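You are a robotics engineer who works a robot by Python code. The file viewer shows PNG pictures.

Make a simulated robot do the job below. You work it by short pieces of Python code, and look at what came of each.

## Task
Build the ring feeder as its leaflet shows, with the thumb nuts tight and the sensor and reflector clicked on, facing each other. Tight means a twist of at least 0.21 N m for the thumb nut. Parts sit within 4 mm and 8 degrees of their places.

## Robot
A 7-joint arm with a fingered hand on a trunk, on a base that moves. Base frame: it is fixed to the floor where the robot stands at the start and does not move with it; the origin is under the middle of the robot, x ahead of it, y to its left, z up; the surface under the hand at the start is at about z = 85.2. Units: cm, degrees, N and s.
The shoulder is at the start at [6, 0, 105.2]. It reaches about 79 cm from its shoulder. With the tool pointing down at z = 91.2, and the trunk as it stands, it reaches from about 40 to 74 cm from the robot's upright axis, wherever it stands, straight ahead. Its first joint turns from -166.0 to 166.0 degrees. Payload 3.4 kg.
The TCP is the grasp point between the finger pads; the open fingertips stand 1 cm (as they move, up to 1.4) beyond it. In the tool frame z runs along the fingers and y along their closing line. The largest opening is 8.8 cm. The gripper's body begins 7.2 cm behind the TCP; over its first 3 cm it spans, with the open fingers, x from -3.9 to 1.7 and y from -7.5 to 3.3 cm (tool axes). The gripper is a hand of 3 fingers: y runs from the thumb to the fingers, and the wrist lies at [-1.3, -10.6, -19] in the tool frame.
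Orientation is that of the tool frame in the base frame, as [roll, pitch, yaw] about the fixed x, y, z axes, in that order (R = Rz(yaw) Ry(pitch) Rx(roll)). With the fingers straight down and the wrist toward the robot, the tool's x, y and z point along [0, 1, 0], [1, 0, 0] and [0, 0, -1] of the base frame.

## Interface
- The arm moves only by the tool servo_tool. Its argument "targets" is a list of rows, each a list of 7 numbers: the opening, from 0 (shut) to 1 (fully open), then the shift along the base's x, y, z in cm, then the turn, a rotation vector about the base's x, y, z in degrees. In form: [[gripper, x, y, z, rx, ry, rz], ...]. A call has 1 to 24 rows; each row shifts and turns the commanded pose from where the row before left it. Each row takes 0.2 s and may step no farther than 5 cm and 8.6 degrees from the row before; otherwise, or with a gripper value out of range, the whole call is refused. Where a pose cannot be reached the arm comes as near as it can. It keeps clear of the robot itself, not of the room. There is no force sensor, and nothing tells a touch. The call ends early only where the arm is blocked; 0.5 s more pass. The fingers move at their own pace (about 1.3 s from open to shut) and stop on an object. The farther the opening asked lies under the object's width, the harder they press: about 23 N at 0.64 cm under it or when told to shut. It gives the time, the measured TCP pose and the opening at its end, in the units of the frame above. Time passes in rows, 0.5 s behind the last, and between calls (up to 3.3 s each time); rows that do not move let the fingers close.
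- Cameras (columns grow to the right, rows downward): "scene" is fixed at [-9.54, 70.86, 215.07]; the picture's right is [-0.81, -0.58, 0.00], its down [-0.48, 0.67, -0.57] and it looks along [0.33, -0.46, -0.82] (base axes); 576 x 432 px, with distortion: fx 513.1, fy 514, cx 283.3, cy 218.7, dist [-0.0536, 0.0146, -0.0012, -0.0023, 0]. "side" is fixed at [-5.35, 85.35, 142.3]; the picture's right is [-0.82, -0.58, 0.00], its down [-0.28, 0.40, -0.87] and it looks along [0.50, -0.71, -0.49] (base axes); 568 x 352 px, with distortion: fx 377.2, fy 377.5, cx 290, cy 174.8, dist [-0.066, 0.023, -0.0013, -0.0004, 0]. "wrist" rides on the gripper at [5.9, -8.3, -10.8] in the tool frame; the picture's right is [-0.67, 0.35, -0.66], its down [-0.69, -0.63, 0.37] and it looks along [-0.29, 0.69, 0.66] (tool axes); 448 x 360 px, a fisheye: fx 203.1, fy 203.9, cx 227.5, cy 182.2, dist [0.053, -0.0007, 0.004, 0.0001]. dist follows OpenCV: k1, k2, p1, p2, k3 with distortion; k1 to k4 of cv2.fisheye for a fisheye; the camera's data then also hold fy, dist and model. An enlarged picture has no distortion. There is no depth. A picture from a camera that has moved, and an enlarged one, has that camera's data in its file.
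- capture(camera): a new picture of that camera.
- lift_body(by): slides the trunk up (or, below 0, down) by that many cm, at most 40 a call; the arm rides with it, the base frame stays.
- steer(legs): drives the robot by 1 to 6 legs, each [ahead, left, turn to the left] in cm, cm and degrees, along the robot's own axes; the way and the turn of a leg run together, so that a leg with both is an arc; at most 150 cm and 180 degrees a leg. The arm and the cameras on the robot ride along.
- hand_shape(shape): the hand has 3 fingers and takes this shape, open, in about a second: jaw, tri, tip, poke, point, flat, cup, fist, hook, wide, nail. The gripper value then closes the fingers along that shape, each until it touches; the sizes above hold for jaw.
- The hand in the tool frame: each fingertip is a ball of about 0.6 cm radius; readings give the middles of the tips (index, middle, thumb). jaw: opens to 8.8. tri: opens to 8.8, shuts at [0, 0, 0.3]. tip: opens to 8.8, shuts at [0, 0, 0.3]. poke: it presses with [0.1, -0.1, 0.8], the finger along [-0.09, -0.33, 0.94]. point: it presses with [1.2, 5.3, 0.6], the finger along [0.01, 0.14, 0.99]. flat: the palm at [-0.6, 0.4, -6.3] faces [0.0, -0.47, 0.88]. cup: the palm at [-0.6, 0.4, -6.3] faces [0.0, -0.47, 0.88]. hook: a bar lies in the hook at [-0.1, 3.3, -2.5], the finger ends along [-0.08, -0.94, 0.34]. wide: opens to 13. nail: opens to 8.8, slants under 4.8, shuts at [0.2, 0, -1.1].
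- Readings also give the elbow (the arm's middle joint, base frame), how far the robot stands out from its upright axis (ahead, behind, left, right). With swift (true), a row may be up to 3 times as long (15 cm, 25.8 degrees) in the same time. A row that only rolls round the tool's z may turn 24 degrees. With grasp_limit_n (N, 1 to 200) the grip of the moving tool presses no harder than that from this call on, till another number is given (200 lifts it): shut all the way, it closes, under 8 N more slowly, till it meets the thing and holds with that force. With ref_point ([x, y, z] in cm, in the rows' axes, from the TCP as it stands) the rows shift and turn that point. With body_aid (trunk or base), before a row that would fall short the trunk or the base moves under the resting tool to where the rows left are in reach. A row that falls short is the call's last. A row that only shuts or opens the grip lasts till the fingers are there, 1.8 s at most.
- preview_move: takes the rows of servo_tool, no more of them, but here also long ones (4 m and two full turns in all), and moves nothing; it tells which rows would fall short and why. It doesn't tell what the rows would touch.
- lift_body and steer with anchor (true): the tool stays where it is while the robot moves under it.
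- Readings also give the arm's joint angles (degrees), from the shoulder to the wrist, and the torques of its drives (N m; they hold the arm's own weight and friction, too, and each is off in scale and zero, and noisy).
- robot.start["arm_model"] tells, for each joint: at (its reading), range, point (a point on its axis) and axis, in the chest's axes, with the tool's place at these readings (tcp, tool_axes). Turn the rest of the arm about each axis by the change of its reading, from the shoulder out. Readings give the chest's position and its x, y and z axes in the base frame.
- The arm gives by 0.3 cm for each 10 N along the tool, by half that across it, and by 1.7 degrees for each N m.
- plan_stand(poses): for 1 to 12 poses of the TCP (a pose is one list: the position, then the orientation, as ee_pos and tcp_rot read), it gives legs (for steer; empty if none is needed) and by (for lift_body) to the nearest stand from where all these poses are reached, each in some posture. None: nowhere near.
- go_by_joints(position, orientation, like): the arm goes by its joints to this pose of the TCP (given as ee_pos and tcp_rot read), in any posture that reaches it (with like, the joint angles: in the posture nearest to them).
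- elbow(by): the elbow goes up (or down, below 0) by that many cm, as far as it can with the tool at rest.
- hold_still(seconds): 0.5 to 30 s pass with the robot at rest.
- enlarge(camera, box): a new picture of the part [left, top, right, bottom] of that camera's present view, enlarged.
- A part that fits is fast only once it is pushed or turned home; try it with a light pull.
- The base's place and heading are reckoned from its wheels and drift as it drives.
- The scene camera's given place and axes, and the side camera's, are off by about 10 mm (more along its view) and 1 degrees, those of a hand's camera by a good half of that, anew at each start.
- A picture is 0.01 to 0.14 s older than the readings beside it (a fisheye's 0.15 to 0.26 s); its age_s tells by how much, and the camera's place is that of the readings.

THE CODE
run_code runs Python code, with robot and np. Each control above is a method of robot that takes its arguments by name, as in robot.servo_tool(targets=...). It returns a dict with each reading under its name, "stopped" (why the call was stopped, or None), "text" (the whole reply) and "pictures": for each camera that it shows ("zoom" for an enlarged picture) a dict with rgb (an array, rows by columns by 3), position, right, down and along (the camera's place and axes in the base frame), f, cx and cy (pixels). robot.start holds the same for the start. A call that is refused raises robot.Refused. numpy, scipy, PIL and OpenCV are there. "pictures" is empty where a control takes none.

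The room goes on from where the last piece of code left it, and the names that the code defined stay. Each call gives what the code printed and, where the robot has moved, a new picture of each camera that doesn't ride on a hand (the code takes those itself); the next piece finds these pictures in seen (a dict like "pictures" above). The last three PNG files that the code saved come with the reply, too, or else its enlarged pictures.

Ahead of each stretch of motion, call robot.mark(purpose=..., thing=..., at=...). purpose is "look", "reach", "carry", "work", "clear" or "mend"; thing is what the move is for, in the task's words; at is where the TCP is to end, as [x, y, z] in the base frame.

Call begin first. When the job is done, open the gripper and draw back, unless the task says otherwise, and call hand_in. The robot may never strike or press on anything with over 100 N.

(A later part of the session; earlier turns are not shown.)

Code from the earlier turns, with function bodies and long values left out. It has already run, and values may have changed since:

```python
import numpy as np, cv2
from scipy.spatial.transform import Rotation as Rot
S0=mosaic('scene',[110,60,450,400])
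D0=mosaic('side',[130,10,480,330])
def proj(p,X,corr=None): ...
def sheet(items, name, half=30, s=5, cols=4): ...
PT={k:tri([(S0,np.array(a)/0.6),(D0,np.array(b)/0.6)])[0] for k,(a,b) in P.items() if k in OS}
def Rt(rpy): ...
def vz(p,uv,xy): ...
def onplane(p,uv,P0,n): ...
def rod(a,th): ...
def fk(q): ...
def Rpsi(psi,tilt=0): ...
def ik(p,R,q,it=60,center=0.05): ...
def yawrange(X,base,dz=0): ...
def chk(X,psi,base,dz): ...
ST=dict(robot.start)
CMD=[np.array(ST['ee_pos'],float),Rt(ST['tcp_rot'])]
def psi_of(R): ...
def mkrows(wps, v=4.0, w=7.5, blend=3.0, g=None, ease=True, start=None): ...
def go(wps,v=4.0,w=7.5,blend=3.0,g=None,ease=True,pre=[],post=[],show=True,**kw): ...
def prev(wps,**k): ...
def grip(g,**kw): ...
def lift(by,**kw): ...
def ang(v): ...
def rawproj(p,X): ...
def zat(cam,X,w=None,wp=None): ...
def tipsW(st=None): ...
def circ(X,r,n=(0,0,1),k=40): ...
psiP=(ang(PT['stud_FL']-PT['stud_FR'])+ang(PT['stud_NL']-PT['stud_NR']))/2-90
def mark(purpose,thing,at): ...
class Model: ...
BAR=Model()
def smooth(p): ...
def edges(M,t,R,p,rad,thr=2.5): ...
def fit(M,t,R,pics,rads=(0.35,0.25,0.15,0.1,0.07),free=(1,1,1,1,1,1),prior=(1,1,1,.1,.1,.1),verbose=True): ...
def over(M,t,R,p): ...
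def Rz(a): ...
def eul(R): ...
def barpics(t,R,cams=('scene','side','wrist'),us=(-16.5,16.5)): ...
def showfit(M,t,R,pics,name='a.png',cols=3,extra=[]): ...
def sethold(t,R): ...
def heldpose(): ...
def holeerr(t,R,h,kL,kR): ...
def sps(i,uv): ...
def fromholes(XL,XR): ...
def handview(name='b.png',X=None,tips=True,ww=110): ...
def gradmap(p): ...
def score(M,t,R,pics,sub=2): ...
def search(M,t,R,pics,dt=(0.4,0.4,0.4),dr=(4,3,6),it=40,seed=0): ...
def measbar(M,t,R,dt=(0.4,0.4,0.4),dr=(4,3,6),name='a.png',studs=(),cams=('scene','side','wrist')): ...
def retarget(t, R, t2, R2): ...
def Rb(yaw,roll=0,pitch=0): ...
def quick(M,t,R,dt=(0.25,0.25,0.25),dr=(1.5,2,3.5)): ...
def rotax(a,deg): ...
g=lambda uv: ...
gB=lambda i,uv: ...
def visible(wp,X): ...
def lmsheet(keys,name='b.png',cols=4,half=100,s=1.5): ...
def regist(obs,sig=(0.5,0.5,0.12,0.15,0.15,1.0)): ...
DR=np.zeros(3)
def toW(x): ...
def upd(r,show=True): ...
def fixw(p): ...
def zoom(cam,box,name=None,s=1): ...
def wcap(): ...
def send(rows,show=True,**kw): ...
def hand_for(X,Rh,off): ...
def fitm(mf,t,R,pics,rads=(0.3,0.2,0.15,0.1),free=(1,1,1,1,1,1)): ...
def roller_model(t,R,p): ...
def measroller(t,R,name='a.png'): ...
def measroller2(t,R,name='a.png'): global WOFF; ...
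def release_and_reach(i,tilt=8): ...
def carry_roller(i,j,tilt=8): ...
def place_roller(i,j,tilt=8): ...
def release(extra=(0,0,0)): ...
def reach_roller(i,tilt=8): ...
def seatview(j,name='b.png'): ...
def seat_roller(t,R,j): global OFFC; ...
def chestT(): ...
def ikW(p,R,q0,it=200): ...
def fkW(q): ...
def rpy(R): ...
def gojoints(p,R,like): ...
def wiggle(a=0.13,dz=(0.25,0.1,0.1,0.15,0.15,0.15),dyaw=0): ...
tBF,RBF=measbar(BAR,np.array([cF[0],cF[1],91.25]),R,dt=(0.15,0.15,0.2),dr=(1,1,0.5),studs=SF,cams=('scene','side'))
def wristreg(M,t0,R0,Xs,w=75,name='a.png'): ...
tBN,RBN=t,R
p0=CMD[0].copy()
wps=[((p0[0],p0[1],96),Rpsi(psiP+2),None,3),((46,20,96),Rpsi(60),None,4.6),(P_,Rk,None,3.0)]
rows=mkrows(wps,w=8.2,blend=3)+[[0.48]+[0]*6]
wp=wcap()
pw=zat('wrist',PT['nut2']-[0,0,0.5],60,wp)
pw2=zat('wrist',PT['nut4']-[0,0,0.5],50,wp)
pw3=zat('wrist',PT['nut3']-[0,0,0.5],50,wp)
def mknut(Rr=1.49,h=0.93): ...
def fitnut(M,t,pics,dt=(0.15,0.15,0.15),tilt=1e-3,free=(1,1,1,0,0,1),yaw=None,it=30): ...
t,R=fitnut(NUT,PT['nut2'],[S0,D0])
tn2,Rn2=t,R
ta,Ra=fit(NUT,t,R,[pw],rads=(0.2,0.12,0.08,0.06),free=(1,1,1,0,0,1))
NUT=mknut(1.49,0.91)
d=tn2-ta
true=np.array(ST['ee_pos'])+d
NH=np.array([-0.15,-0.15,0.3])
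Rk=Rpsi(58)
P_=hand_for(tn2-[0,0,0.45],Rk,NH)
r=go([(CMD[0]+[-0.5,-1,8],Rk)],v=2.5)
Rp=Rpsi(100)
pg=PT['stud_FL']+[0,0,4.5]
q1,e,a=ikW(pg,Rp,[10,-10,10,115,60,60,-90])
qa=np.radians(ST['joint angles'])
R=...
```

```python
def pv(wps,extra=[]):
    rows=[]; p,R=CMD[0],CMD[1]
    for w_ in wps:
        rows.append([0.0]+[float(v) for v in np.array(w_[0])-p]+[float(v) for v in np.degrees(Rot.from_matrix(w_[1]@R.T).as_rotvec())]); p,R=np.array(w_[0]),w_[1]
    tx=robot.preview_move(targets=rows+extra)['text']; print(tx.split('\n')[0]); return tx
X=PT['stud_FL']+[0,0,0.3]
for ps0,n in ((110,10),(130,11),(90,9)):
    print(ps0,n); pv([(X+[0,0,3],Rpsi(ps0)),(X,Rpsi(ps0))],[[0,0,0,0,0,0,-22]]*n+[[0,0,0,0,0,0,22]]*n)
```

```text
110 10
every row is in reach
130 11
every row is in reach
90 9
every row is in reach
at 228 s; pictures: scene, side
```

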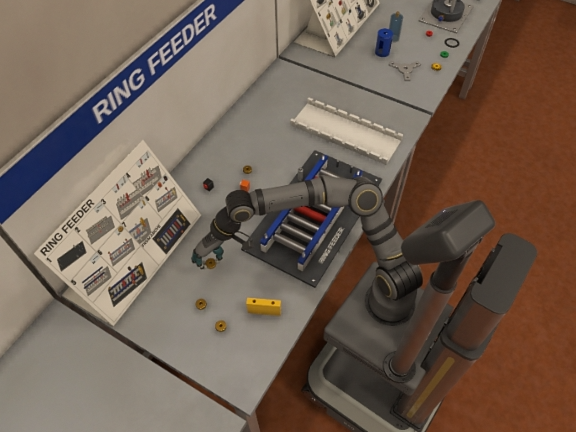

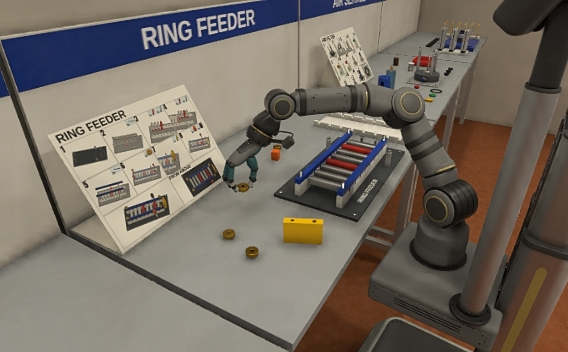

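```python
def measnut(t,yaw=None,reg=None,dt=(0.35,0.35,0.35),tilt=5,name='a.png',stud=None,wrist=True):
    pics=[zat('scene',t),zat('side',t)]
    if wrist:
        wp=wcap(); pw=zat('wrist',t-[0,0,0.6],75,wp)
        if reg is not None:
            M,t0,R0,X=reg; ws=[zat('wrist',X,100,wp),pw]
            ta,_=search(M,t0,R0,ws,dt=(0.5,0.5,0.4),dr=(1e-3,1e-3,1e-3),it=20)
            ta,_=fit(M,ta,R0,ws,rads=(0.15,0.1,0.07),free=(1,1,1,0,0,0)); d=t0-ta; print('wrist offset',d)
            pw['position']=pw['position']+d; pw.pop('_pose',None); NOFF[:]=d
            pics.append(pw)
    t,R=search(NUT,t,Rz(yaw or 0),pics,dt=dt,dr=(tilt,tilt,15),it=45)
    t,R=fit(NUT,t,R,pics,rads=(0.15,0.1,0.07,0.06))
    tl=np.degrees(R[:2,2]); print('nut top',t,'axis lean',tl,'yaw',round(eul(R)[2],1))
    if stud: print('stud - nut bottom',PT[stud]-(t+R@[0,0,-1.33]))
    it=[]
    for p in pics:
        ov=over(NUT,t,R,p)+([proj(p,circ(PT[stud],0.3))] if stud else []); c=proj(p,t-[0,0,0.8]); q=p
        if p['cam']=='wrist':
            k=0.3; q=dict(p); q['rgb']=cv2.resize(p['rgb'],None,fx=k,fy=k,interpolation=cv2.INTER_AREA); c=(c+0.5)*k-0.5; ov=[(o+0.5)*k-0.5 for o in ov+(over(reg[0],reg[1],reg[2],p))]
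        it.append((p['cam'],q,c,ov))
    if name: sheet(it,name,half=65,s=3,cols=3)
    return t,R
NOFF=np.zeros(3)
RBF0=Rb(eul(RBF)[2],-0.4); RBN0=Rb(eul(RBN)[2],-0.4)
REG={'stud_FL':(BAR,tBF,RBF0,PT['stud_FL']-[0,0,2.2]),'stud_FR':(BAR,tBF,RBF0,PT['stud_FR']-[0,0,2.2]),'stud_NL':(BAR,tBN,RBN0,PT['stud_NL']-[0,0,2.2]),'stud_NR':(BAR,tBN,RBN0,PT['stud_NR']-[0,0,2.2])}
K='stud_FL'; Rp=Rpsi(70); top=PT[K]+[0,0,1.33+0.7]; P_=hand_for(top-[0,0,0.45],Rp,NH)
r=go([(P_+[1,3,1.2],Rp,None,4),(P_,Rp,None,1.5)],blend=2,post=[[0]*7]*2); print(r['fingertips'])
t,R=measnut(top,reg=REG[K],stud=K)
```

```text
t 229.9 pos [43.31, 10.57, 94.92] psi 70.0 err [0.05 0.1  0.13] [-0.32  0.01 -0.  ] w 2.19 stop None
   q [-108.7, -44.8, -73.5, 100.7, -21.8, 62.9, -36.5] tau [-0.3, 5.17, 4.45, -4.24, 0.25, -0.34, 0.1]
[[0.52, 1.53, 0.33], [-0.84, 1.53, 0.32], [-0.05, -1.88, 0.35]]
fit  wrist:98/0.012 wrist:72/0.012
wrist offset [-0.25  0.03  0.02]
fit  scene:104/0.011 side:117/0.011 wrist:98/0.009
nut top [43.26 10.45 94.96] axis lean [1.34 0.15] yaw -8.5
stud - nut bottom [ 0.12 -0.17 -0.72]
at 230 s; pictures: scene, side, a.png
```

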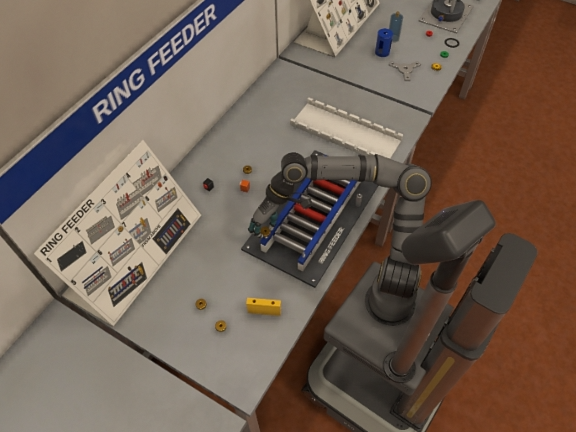

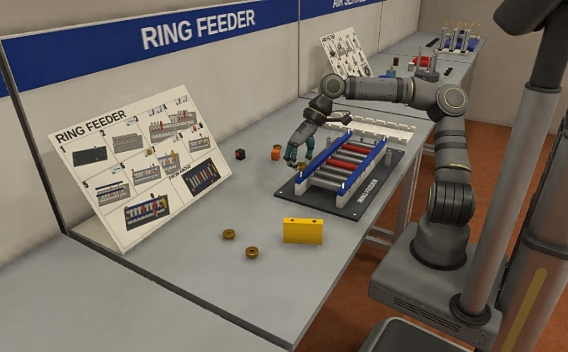

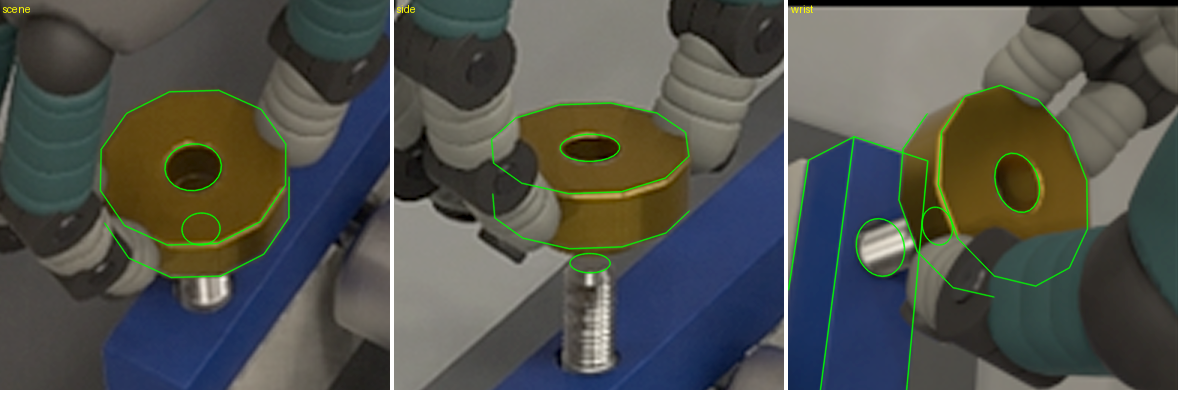

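```python
p0=CMD[0].copy(); Rh=CMD[1].copy(); e=PT[K]-(t+R@[0,0,-1.33])
r=go([(p0+[e[0]*0.9,e[1],-0.3],Rh,None,0.25),(p0+[e[0]*0.9,e[1],e[2]-0.45],Rh,None,0.25)],blend=0.03,ease=False,post=[[0]*7]); print(r['fingertips'])
t,R=measnut(t+[e[0],e[1],e[2]-0.3],yaw=eul(R)[2],reg=REG[K],stud=K)
```

```text
t 231.4 pos [43.43, 10.2, 93.79] psi 70.0 err [ 0.06 -0.11  0.17] [-0.28  0.1  -0.  ] w 2.2 stop None
   q [-108.2, -45.4, -74.4, 102.4, -22.3, 61.4, -37.1] tau [0.05, 5.17, 4.39, -3.53, 0.17, -0.38, 0.06]
[[0.52, 1.73, 0.27], [-1.03, 1.59, 0.32], [0.02, -1.86, 0.2]]
fit  wrist:81/0.010 wrist:60/0.009
wrist offset [-0.15  0.06 -0.02]
fit  scene:102/0.014 side:116/0.015 wrist:94/0.012
nut top [43.35 10.21 93.81] axis lean [ 0.54 -0.02] yaw -14.4
stud - nut bottom [0.01 0.07 0.42]
at 231 s; pictures: scene, side, a.png
```

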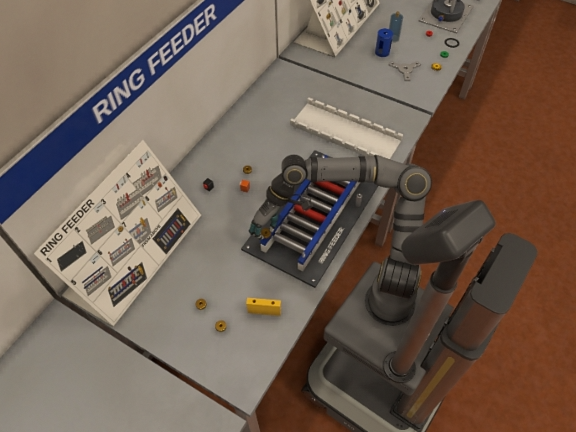

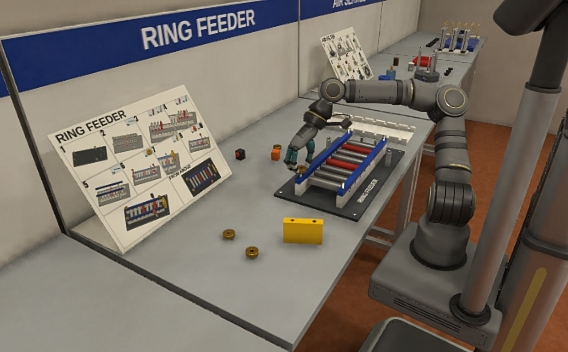

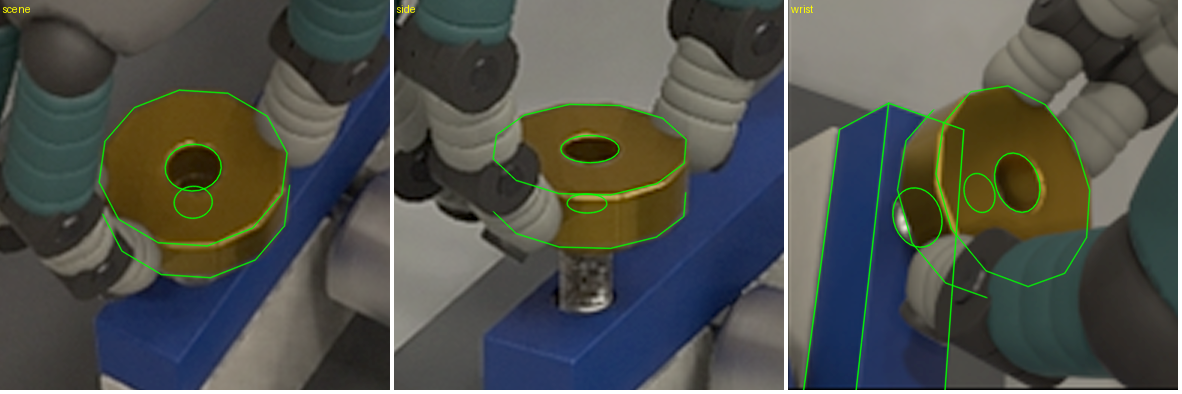

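```python
p0=CMD[0].copy()
r=go([(p0+[0,0.04,-0.35],CMD[1])],v=0.2,ease=False,post=[[0]*7]); print(r['fingertips'])
t,R=measnut(t+[0,0,-0.2],yaw=eul(R)[2],reg=REG[K],stud=K)
```

```text
t 232.1 pos [43.53, 10.24, 93.41] psi 70.0 err [ 0.16 -0.11  0.14] [-0.28  0.1  -0.  ] w 2.2 stop None
   q [-108.2, -45.5, -74.7, 102.9, -22.4, 60.9, -37.2] tau [0.13, 4.7, 4.54, -3.59, 0.19, -0.47, 0.04]
[[0.6, 1.57, 0.37], [-1.03, 1.59, 0.32], [0.02, -1.86, 0.2]]
fit  wrist:81/0.010 wrist:64/0.009
wrist offset [-0.27  0.17  0.03]
fit  scene:108/0.012 side:108/0.011 wrist:86/0.014
nut top [43.35 10.24 93.49] axis lean [0.75 0.28] yaw -13.4
stud - nut bottom [0.02 0.05 0.75]
at 232 s; pictures: scene, side, a.png
```

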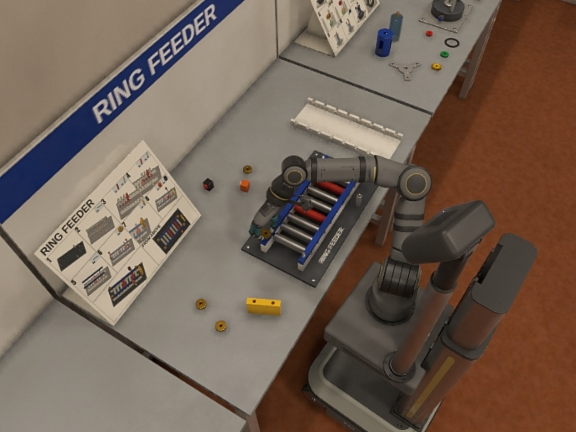

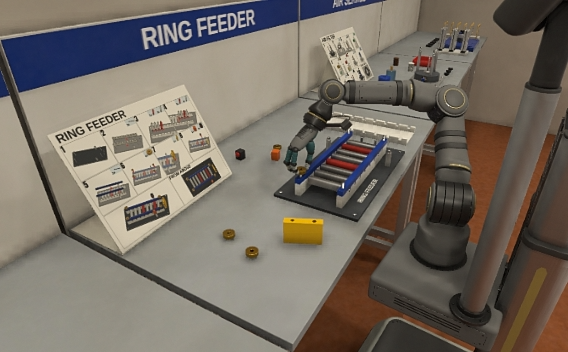

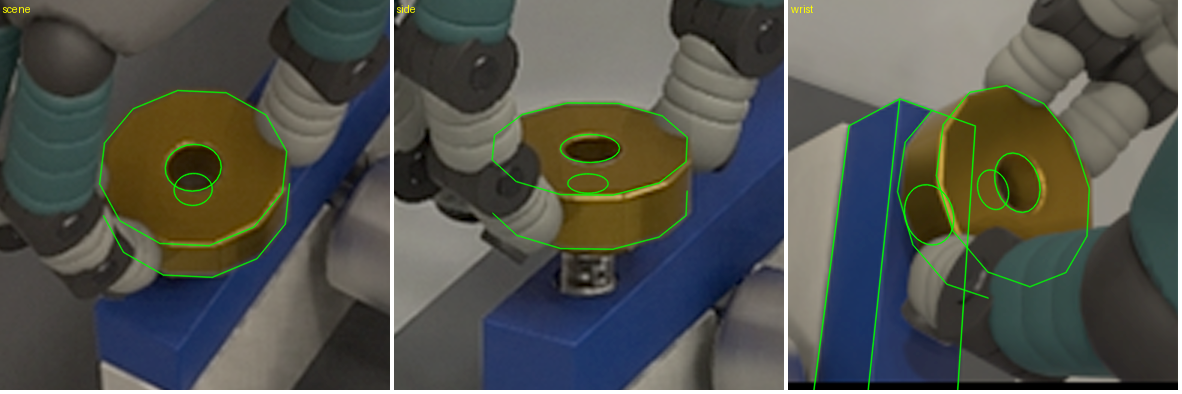

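```python
p0=CMD[0].copy()
r=go([(p0+[0,0.02,-0.4],CMD[1])],v=0.2,ease=False,post=[[0]*7]); print(r['fingertips'])
t,R=measnut(t+[0,0,-0.2],yaw=eul(R)[2],reg=REG[K],stud=K)
```

```text
t 232.9 pos [43.38, 10.3, 93.07] psi 70.0 err [ 0.01 -0.07  0.2 ] [-0.19  0.07 -0.  ] w 2.23 stop None
   q [-108.2, -45.7, -75.0, 103.4, -22.5, 60.3, -37.3] tau [0.44, 4.58, 3.44, -2.71, -0.08, 0.0, 0.01]
[[0.48, 1.66, 0.29], [-1.03, 1.59, 0.32], [0.02, -1.86, 0.2]]
fit  wrist:67/0.008 wrist:52/0.009
wrist offset [-0.14  0.19  0.1 ]
fit  scene:124/0.013 side:100/0.012 wrist:89/0.010
nut top [43.39 10.26 93.13] axis lean [-0.57  1.02] yaw -13.2
stud - nut bottom [-0.05  0.05  1.11]
at 233 s; pictures: scene, side, a.png
```

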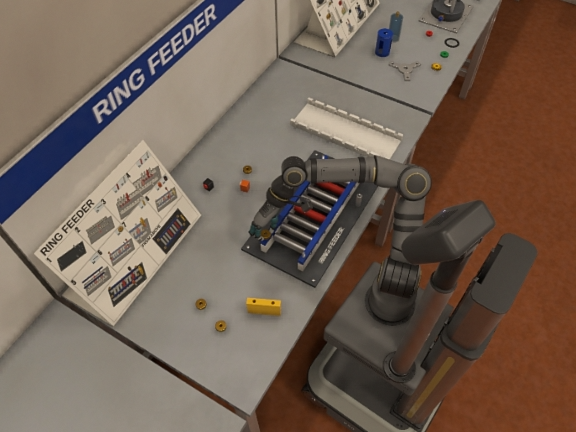

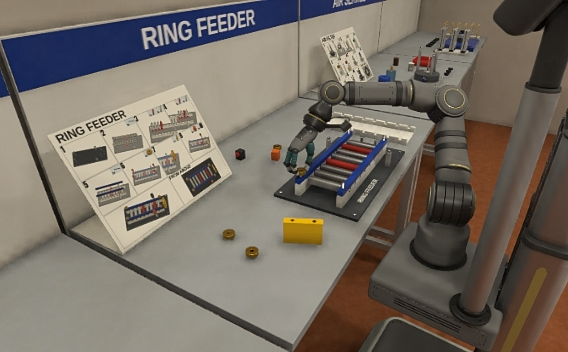

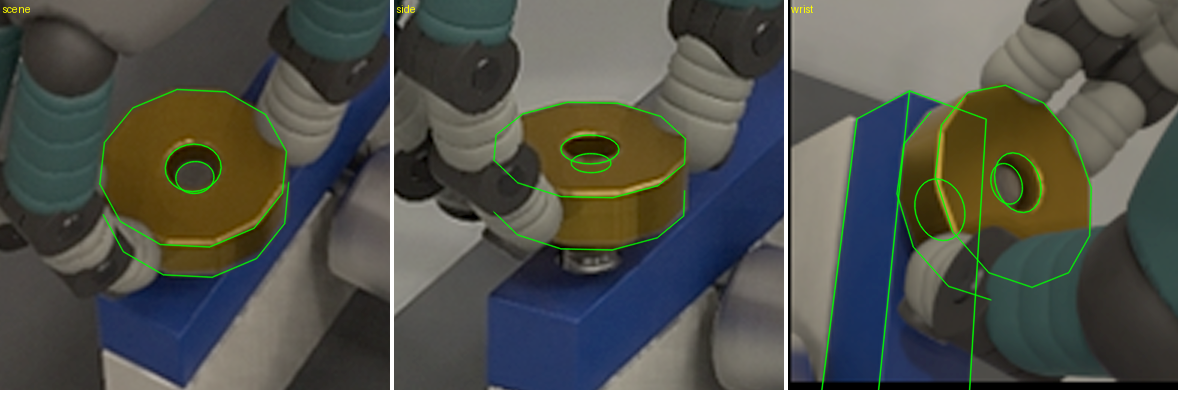

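```python
def rollrows(deg,g,off,dz=0,step=22,ease=True):
    n=int(np.ceil(abs(deg)/step+(0.9 if ease else 0))); wt=np.ones(n)
    if ease and n>=4: wt[0]=0.6; wt[-1]=0.5
    wt/=wt.sum(); R=CMD[1].copy(); rows=[]; off=np.array([off[0],off[1],0.])
    for a in wt:
        R2=Rz(deg*a)@R; d=R@off-R2@off
        rows.append([g,d[0],d[1],dz*a,0,0,deg*a]); R=R2
    return rows
mark('work','thumb nut',CMD[0])
rows=rollrows(-180,0,(-0.17,-0.16),dz=-0.08)
try:
    r=send(rows)
except robot.Refused as ex:
    print('refused',ex)
```

```text
t 235.4 pos [43.6, 9.99, 92.97] psi -109.8 err [0.02 0.04 0.18] [-0.38 -0.18  0.2 ] w 2.35 stop None
   q [-51.6, 27.5, -33.3, 73.1, -14.5, 107.1, 126.9] tau [1.58, -8.38, -2.19, -3.33, -0.54, 0.43, 0.13]
at 235 s; pictures: scene, side
```

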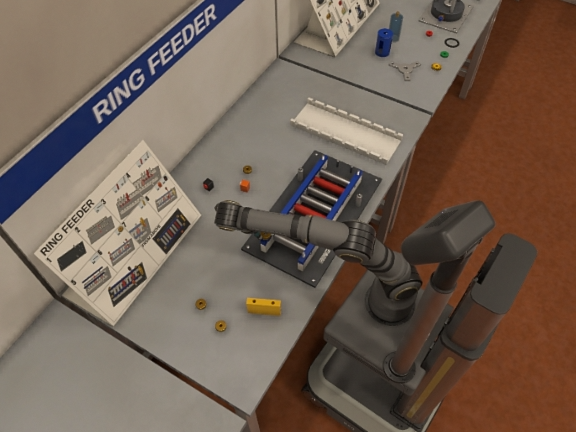

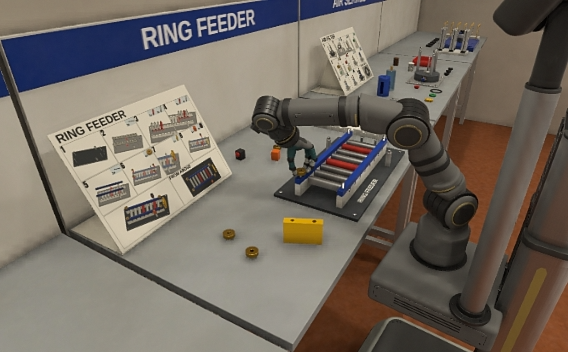

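```python
print(ST['fingertips'],ST['text'])
t,R=measnut(t+[0,0,-0.1],yaw=eul(R)[2],reg=REG[K],stud=K)
handview('b.png')
```

```text
[[0.51, 1.43, 0.33], [-0.9, 1.52, 0.34], [0.1, -1.96, 0.13]] time_s: 235.4
ee_pos: [43.39, 10.15, 92.98]
tcp_rot: [179.7, -0.3, -19.8]
width: 2.35
shape: jaw
fingertips: [[0.51, 1.43, 0.33], [-0.9, 1.52, 0.34], [0.1, -1.96, 0.13]]
joint angles: [-51.6, 27.5, -33.3, 73.1, -14.5, 107.1, 126.9]
joint torques: [1.58, -8.38, -2.19, -3.33, -0.54, 0.43, 0.13]
elbow: [16.73, 9.15, 112.05]
joints allow a turn about the tool's z of: [10.0, -260.0]
trunk travel left (down, up): [-37.6, 21.4]
robot x, y, heading: [0.14, -1.39, 0.1]
stands out: [54.2, 24.5, 27.2, 24.8]
chest position: [0.24, -1.14, 90.09]
chest axes: [[1.0, 0.0031, 0.0003], [-0.0031, 1.0, -0.0013], [-0.0003, 0.0013, 1.0]]
fit  wrist:82/0.010 wrist:72/0.010
wrist offset [-0.32  0.02 -0.08]
fit  scene:113/0.009 side:109/0.014 wrist:93/0.008
nut top [43.4  10.24 93.06] axis lean [-1.62  0.22] yaw -7.0
stud - nut bottom [-0.08  0.05  1.18]
at 235 s; pictures: a.png, b.png
```

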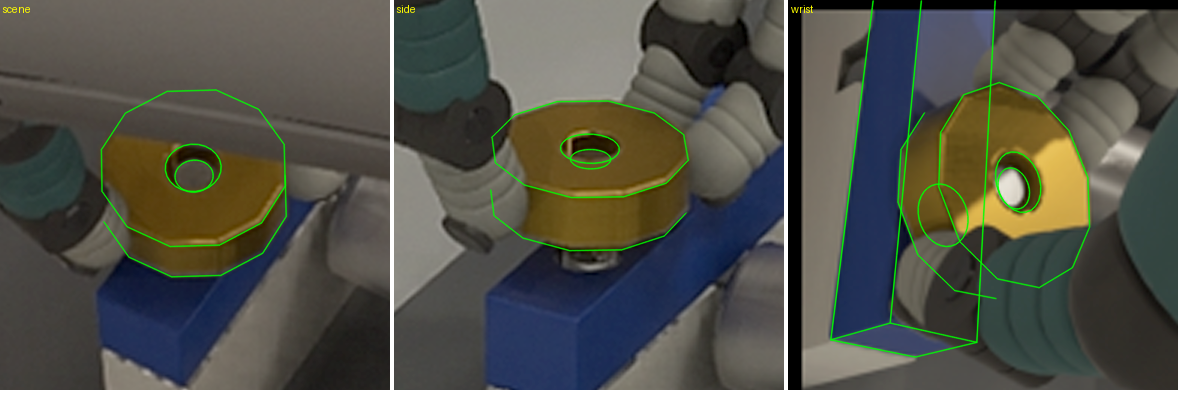

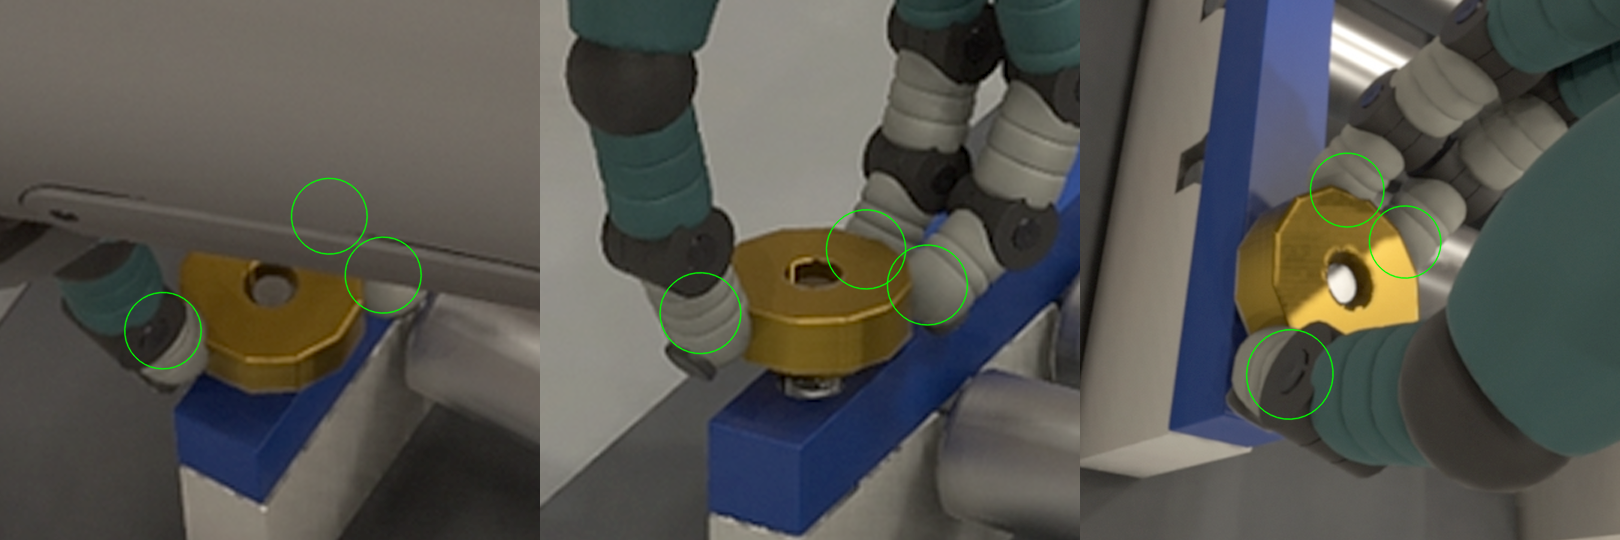

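```python
NO=(-0.15,-0.14)
def stroke(deg=230,back=None,dz=-0.08,N=8,go_=0.46,shift=(0,0,0),step=22.8):
    back=deg if back is None else back
    save_=[CMD[0].copy(),CMD[1].copy()]
    r1=rollrows(back,go_,NO,dz=shift[2],step=step)
    for x in r1: x[1]+=shift[0]/len(r1); x[2]+=shift[1]/len(r1)
    CMD[1]=Rz(back)@CMD[1]; r2=rollrows(-deg,0,NO,dz=dz,step=step); CMD[1]=save_[1]
    rows=[[go_,0,0,0,0,0,0]]+r1+[[0,0,0,0,0,0,0]]+r2
    tx=robot.preview_move(targets=[[float(v) for v in x] for x in (r1+r2)[:24]])['text']; assert tx.startswith('every row'),tx
    if len(rows)<=24: return send(rows,grasp_limit_n=N)
    send(rows[:len(r1)+1],show=False); return send(rows[len(r1)+1:],grasp_limit_n=N)
r=stroke(230); print(r['fingertips'])
t,R=measnut(t+[0,0,-0.08],reg=REG[K],stud=K,dt=(0.15,0.15,0.2),tilt=3)
```

```text
t 243.0 pos [43.6, 10.0, 92.81] psi -110.0 err [0.02 0.05 0.1 ] [-0.13 -0.06 -0.  ] w 2.05 stop None
   q [-47.9, 26.6, -27.8, 73.1, -16.3, 107.3, 128.6] tau [1.15, -9.12, -1.92, -3.69, -0.46, 0.75, 0.09]
[[0.62, 1.47, 0.26], [-0.96, 1.72, 0.23], [-0.1, -1.93, 0.34]]
fit  wrist:62/0.021 wrist:57/0.017
wrist offset [-0.26  0.19  0.21]
fit  scene:116/0.010 side:119/0.014 wrist:78/0.010
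nut top [43.38 10.24 93.  ] axis lean [-0.86  0.85] yaw 5.4
stud - nut bottom [-0.04  0.06  1.24]
at 243 s; pictures: scene, side, a.png
```

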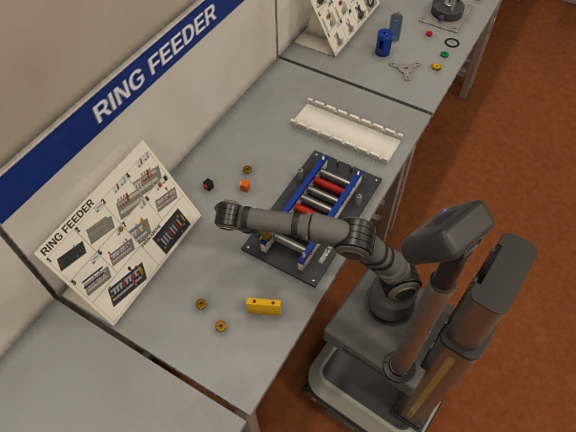

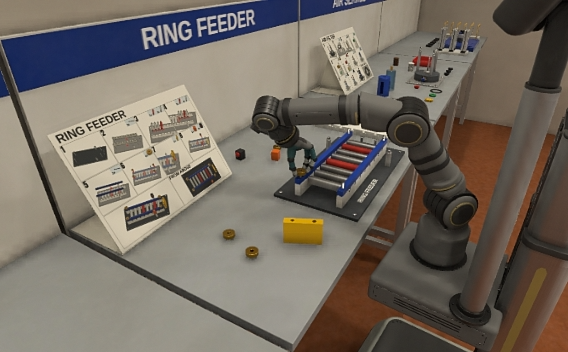

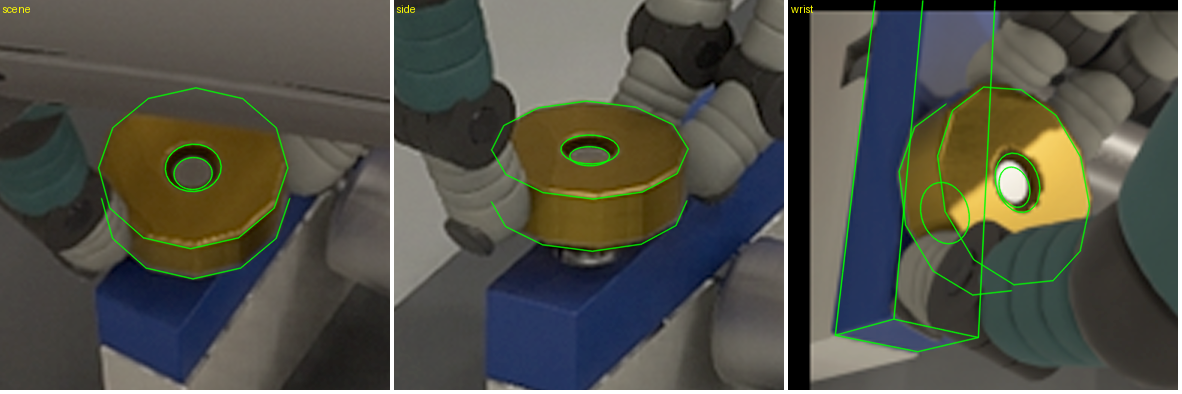

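```python
def nutz(K,z,name='a.png',xy=None):
    t=np.array([PT[K][0],PT[K][1],z]) if xy is None else np.array([xy[0],xy[1],z]); pics=[zat('scene',t),zat('side',t)]
    t,R=search(NUT,t,Rz(0),pics,dt=(0.08,0.08,0.2),dr=(1e-3,1e-3,15),it=25)
    t,R=fit(NUT,t,R,pics,rads=(0.1,0.07,0.06),free=(1,1,1,0,0,1),prior=(0.02,0.02,1,.1,.1,.1),verbose=False)
    # height on the side camera's ray through the stud's axis
    zs=vz(pics[1],proj(pics[1],t),PT[K])
    print('nut',t,'z(side) %.3f'%zs,'yaw %.1f'%(eul(R)[2]%30),'tips',ST['fingertips'])
    if name: sheet([(p['cam'],p,proj(p,t-[0,0,0.6]),over(NUT,t,R,p)) for p in pics],name,half=50,s=4,cols=2)
    return zs,eul(R)[2]%30
z,y=nutz(K,93.0)
for i in range(4):
    r=stroke(230); z2,y=nutz(K,z-0.08)
    if z-z2<0.04 or z2<92.69: z=z2; break
    z=z2
```

```text
nut [43.36 10.26 93.03] z(side) 93.044 yaw 3.0 tips [[0.62, 1.47, 0.26], [-0.96, 1.72, 0.23], [-0.1, -1.93, 0.34]]
t 250.3 pos [43.74, 9.85, 92.73] psi -109.6 err [ 0.16 -0.1   0.1 ] [-0.26 -0.12  0.4 ] w 2.42 stop None
   q [-47.3, 26.6, -27.0, 73.2, -16.6, 107.3, 128.6] tau [0.13, -9.18, -1.71, -4.36, -0.47, 0.31, 0.13]
nut [43.36 10.27 92.96] z(side) 92.966 yaw 27.1 tips [[0.47, 1.47, 0.3], [-0.96, 1.72, 0.23], [-0.14, -1.97, 0.2]]
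t 257.5 pos [43.63, 10.03, 92.63] psi -109.6 err [0.05 0.08 0.08] [-0.03  0.22  0.4 ] w 2.23 stop None
   q [-44.4, 26.0, -22.6, 73.4, -17.9, 107.4, 129.8] tau [3.01, -7.96, -3.01, -3.74, -1.24, -0.71, 0.31]
nut [43.37 10.26 92.88] z(side) 92.894 yaw 2.5 tips [[0.52, 1.52, 0.29], [-0.96, 1.34, 0.32], [-0.14, -1.98, 0.15]]
t 264.9 pos [43.58, 10.04, 92.55] psi -109.5 err [-0.    0.09  0.08] [-0.03  0.22  0.5 ] w 1.95 stop None
   q [-42.0, 25.7, -19.1, 73.5, -19.0, 107.6, 130.7] tau [0.79, -9.98, -1.79, -5.99, -1.2, -0.92, 0.31]
nut [43.37 10.27 92.82] z(side) 92.827 yaw 18.9 tips [[0.58, 1.5, 0.42], [-0.85, 1.45, 0.29], [-0.11, -1.96, 0.15]]
t 272.6 pos [43.66, 10.14, 92.26] psi -109.5 err [ 0.08  0.19 -0.13] [0.01 0.32 0.5 ] w 2.42 stop None
   q [-41.0, 25.9, -17.7, 73.4, -19.3, 107.6, 131.2] tau [2.5, -8.69, -2.34, -3.59, -0.98, -0.49, 0.26]
nut [43.37 10.27 92.73] z(side) 92.742 yaw 28.1 tips [[0.42, 1.74, 0.32], [-0.91, 1.66, 0.29], [0.03, -1.91, 0.22]]
at 273 s; pictures: scene, side, a.png
```

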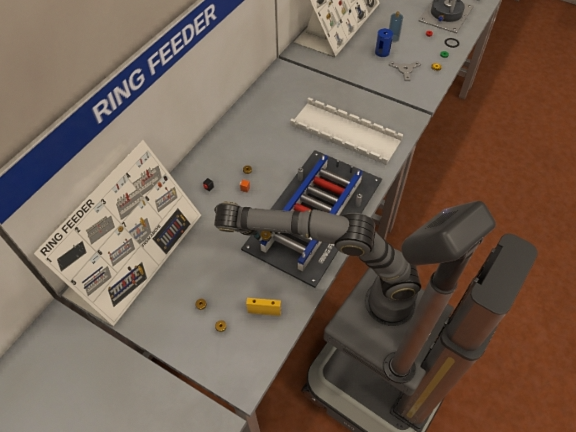

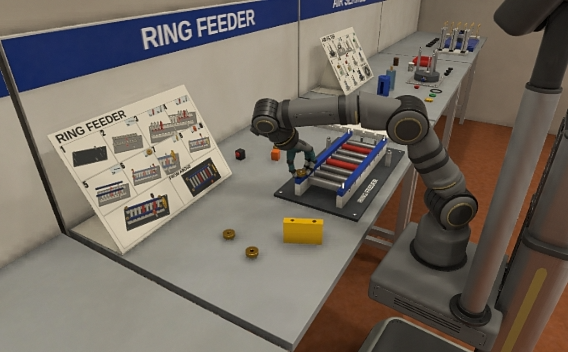

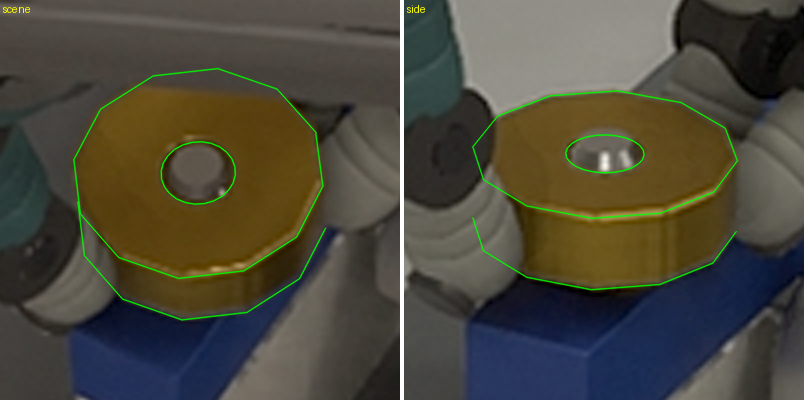

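```python
r=stroke(230,dz=0,shift=(0,0,0.05)); z,y=nutz(K,z-0.08)
r=stroke(230,dz=-0.03,N=10); z,y=nutz(K,z-0.08)
handview('b.png')
```

```text
t 280.2 pos [43.65, 10.13, 92.24] psi -109.7 err [ 0.07  0.18 -0.2 ] [0.2  0.25 0.3 ] w 2.44 stop None
   q [-38.3, 25.4, -13.9, 73.6, -20.3, 107.8, 132.2] tau [2.38, -8.06, -2.22, -4.01, -1.01, -0.66, 0.32]
nut [43.37 10.26 92.64] z(side) 92.654 yaw 24.0 tips [[0.47, 1.61, 0.14], [-0.96, 1.64, 0.36], [-0.26, -1.93, 0.24]]
t 287.8 pos [43.41, 9.51, 92.22] psi -109.5 err [-0.17 -0.44 -0.19] [-0.54 -0.02  0.5 ] w 0.91 stop None
   q [-39.9, 24.9, -16.0, 74.8, -20.7, 107.3, 131.9] tau [-1.25, -9.04, 0.2, -8.92, -0.27, -3.73, 0.42]
nut [43.37 10.29 92.68] z(side) 92.679 yaw 6.4 tips [[0.5, 1.0, 0.32], [-0.78, 0.98, 0.27], [-1.55, 0.18, -0.59]]
at 288 s; pictures: scene, side, a.png, b.png
```

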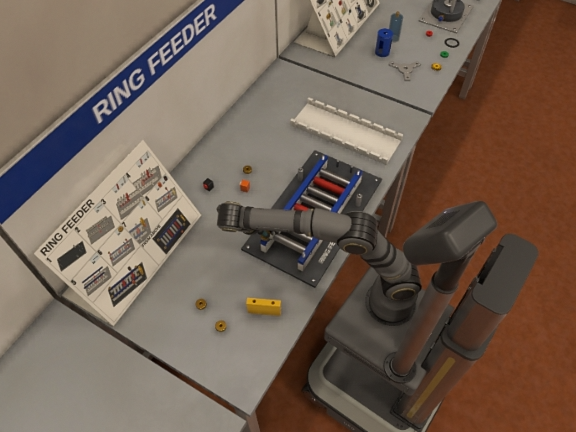

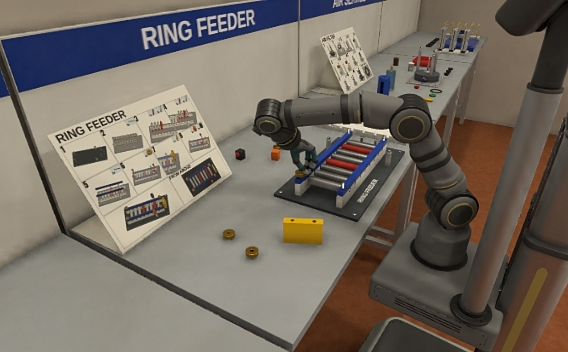

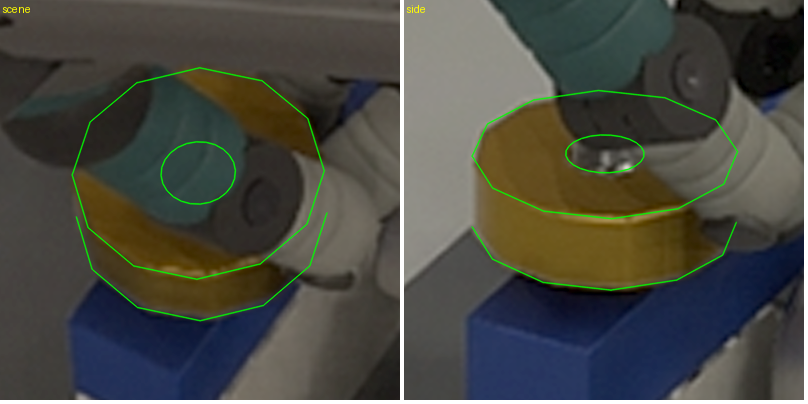

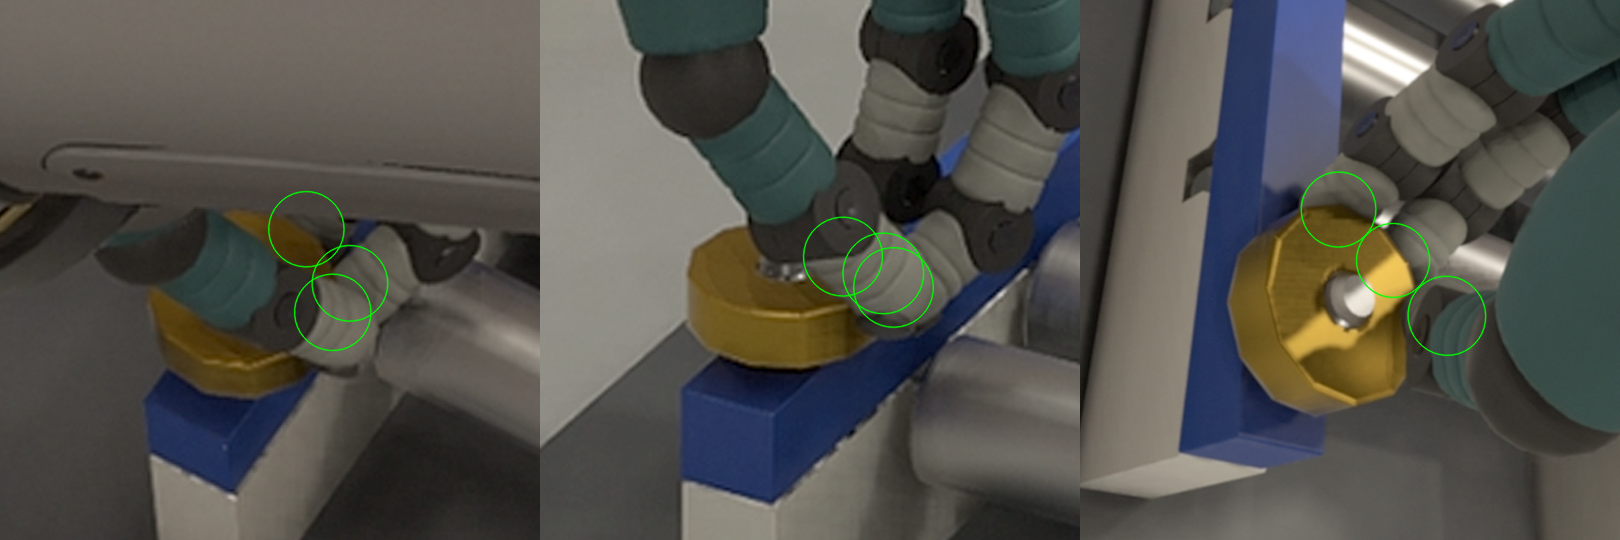

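```python
def taus(n=4):
    T=[ST['joint torques']]
    for i in range(n): T.append(upd(robot.hold_still(seconds=0.5),False)['joint torques'])
    return np.array(T)
def Jac():
    x,R,ps,ax=fk(np.radians(ST['joint angles'])); return np.hstack([np.cross(ax,(x-ps)/100),ax])  # tau = J @ (F,T) exerted by the hand
SIG=np.array([0.35,0.4,0.3,0.3,0.1,0.1,0.04])
def wrench(dtau,J=None):
    J=Jac() if J is None else J; A=J/SIG[:,None]; A=np.vstack([A,np.diag([0,0,0,1/0.3,1/0.3,0])]); b=np.concatenate([dtau/SIG,np.zeros(6)])
    w=np.linalg.lstsq(A,b,rcond=None)[0]; C=np.linalg.inv(A.T@A); return w,np.sqrt(np.diag(C))
tau_j=np.array(ST['joint torques']); J_j=Jac()
mark('mend','thumb nut',CMD[0]+[0,0,1.2])
r=send([[0.46,0,0,0.6,0,0,0],[0.46,0,0,0.6,0,0,0],[0.46,0,0,0,0,0,0],[0.46,0,0,0,0,0,0]]); print(r['fingertips'])
print(wrench(tau_j-np.array(r['joint torques']),J_j))
z,y=nutz(K,92.65); handview('b.png')
```

```text
t 289.0 pos [43.85, 9.97, 93.51] psi -109.7 err [ 0.27  0.02 -0.1 ] [-0.13 -0.06  0.3 ] w 4.13 stop None
   q [-39.9, 25.5, -16.5, 71.1, -20.3, 109.7, 130.7] tau [-0.18, -10.56, -0.8, -4.67, -0.36, 0.27, 0.05]
[[0.49, 2.79, 0.28], [-0.91, 2.61, 0.22], [-0.01, -2.78, 0.23]]
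(array([19.16,  9.37, -1.  , -0.04,  0.33, -0.35]), array([1.33, 0.85, 0.79, 0.15, 0.24, 0.14]))
nut [43.37 10.26 92.66] z(side) 92.673 yaw 14.5 tips [[0.49, 2.79, 0.28], [-0.91, 2.61, 0.22], [-0.01, -2.78, 0.23]]
at 289 s; pictures: scene, side, a.png, b.png
```

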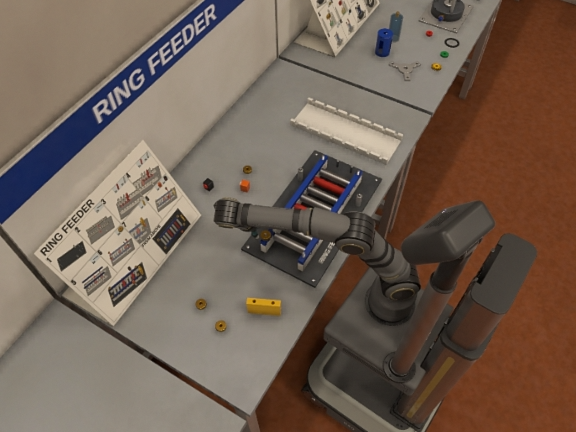

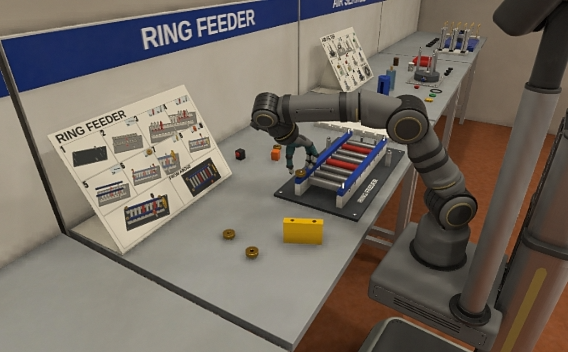

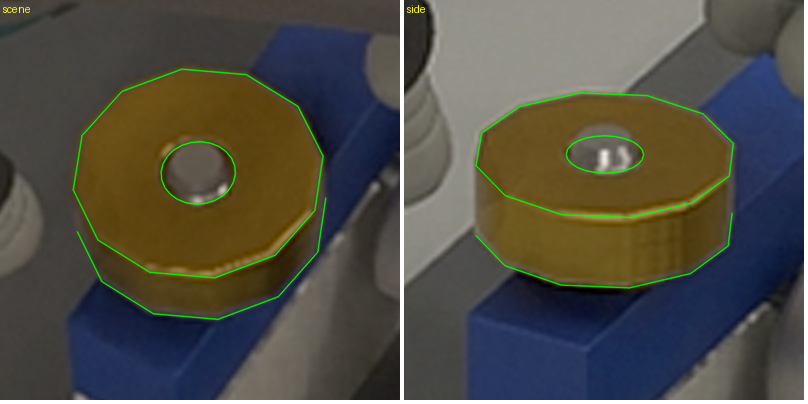

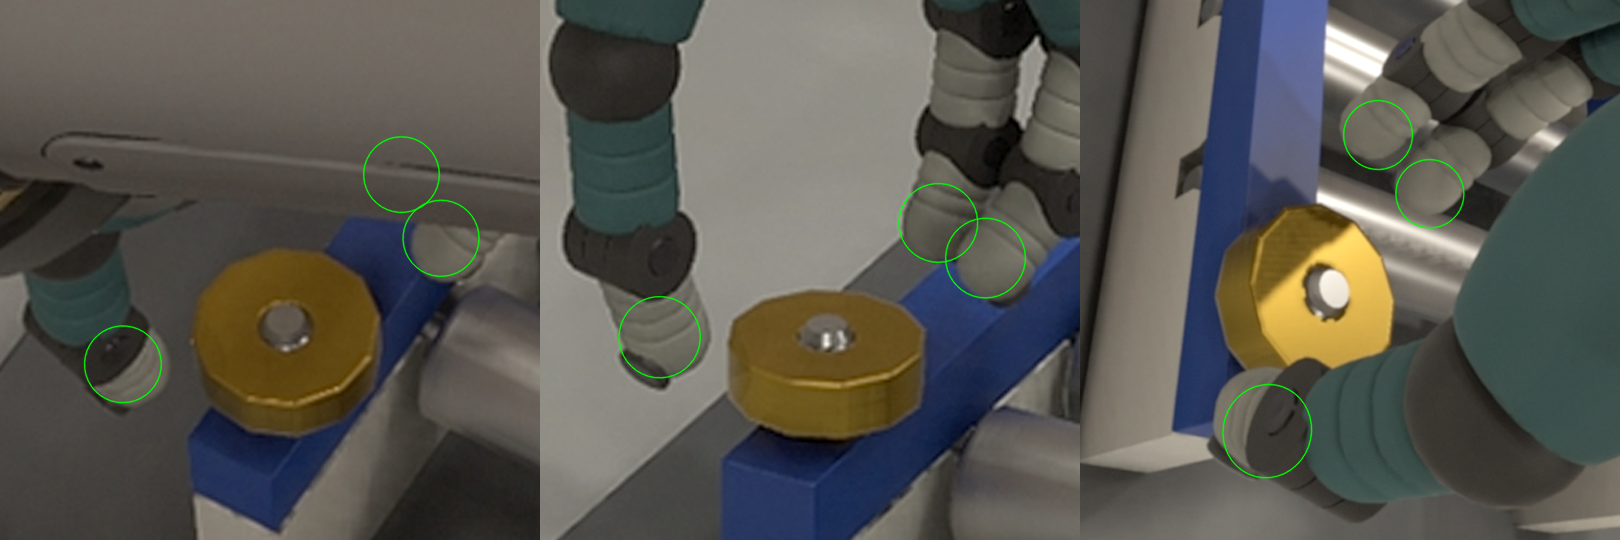

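```python
def truehand(K):
    M,t0,R0,X=REG[K]; wp=wcap(); Xn=np.array([PT[K][0],PT[K][1],NZ[K]]); ws=[zat('wrist',Xn-[0,0,0.6],75,wp)]
    ta,Ra=search(NUT,Xn,Rz(0),ws,dt=(0.5,0.5,0.35),dr=(1e-3,1e-3,15),it=30)
    ta,Ra=fit(NUT,ta,Ra,ws,rads=(0.15,0.1,0.07),free=(1,1,1,0,0,1),verbose=False)
    Rh=Rt(ST['tcp_rot']); rel=Rh.T@(ta-np.array(ST['ee_pos'])); print('nut top in tool',rel,'yaw %.1f'%(eul(Ra)[2]%30))
    return rel,eul(Ra)[2]%30,ws[0],ta,Ra
NZ={K:92.66}
mark('work','thumb nut',PT[K]-[0,0,0.4])
r=send(rollrows(140,0.46,NO,dz=-1.05)+[[0.46]+[0]*6]*2)
rel,y,pw,ta,Ra=truehand(K)
sheet([('w',pw,proj(pw,ta),over(NUT,ta,Ra,pw))],'a.png',half=200,s=1,cols=1)
```

```text
t 291.6 pos [43.78, 10.28, 92.58] psi 30.3 err [ 0.24 -0.05  0.02] [ 0.05 -0.09  0.3 ] w 4.13 stop None
   q [-58.5, -15.5, -41.9, 116.4, -1.3, 39.1, -15.2] tau [0.49, -3.18, 1.46, -5.54, -0.01, -0.45, 0.11]
nut top in tool [ 0.11 -0.23 -0.18] yaw 13.6
at 292 s; pictures: scene, side, a.png
```

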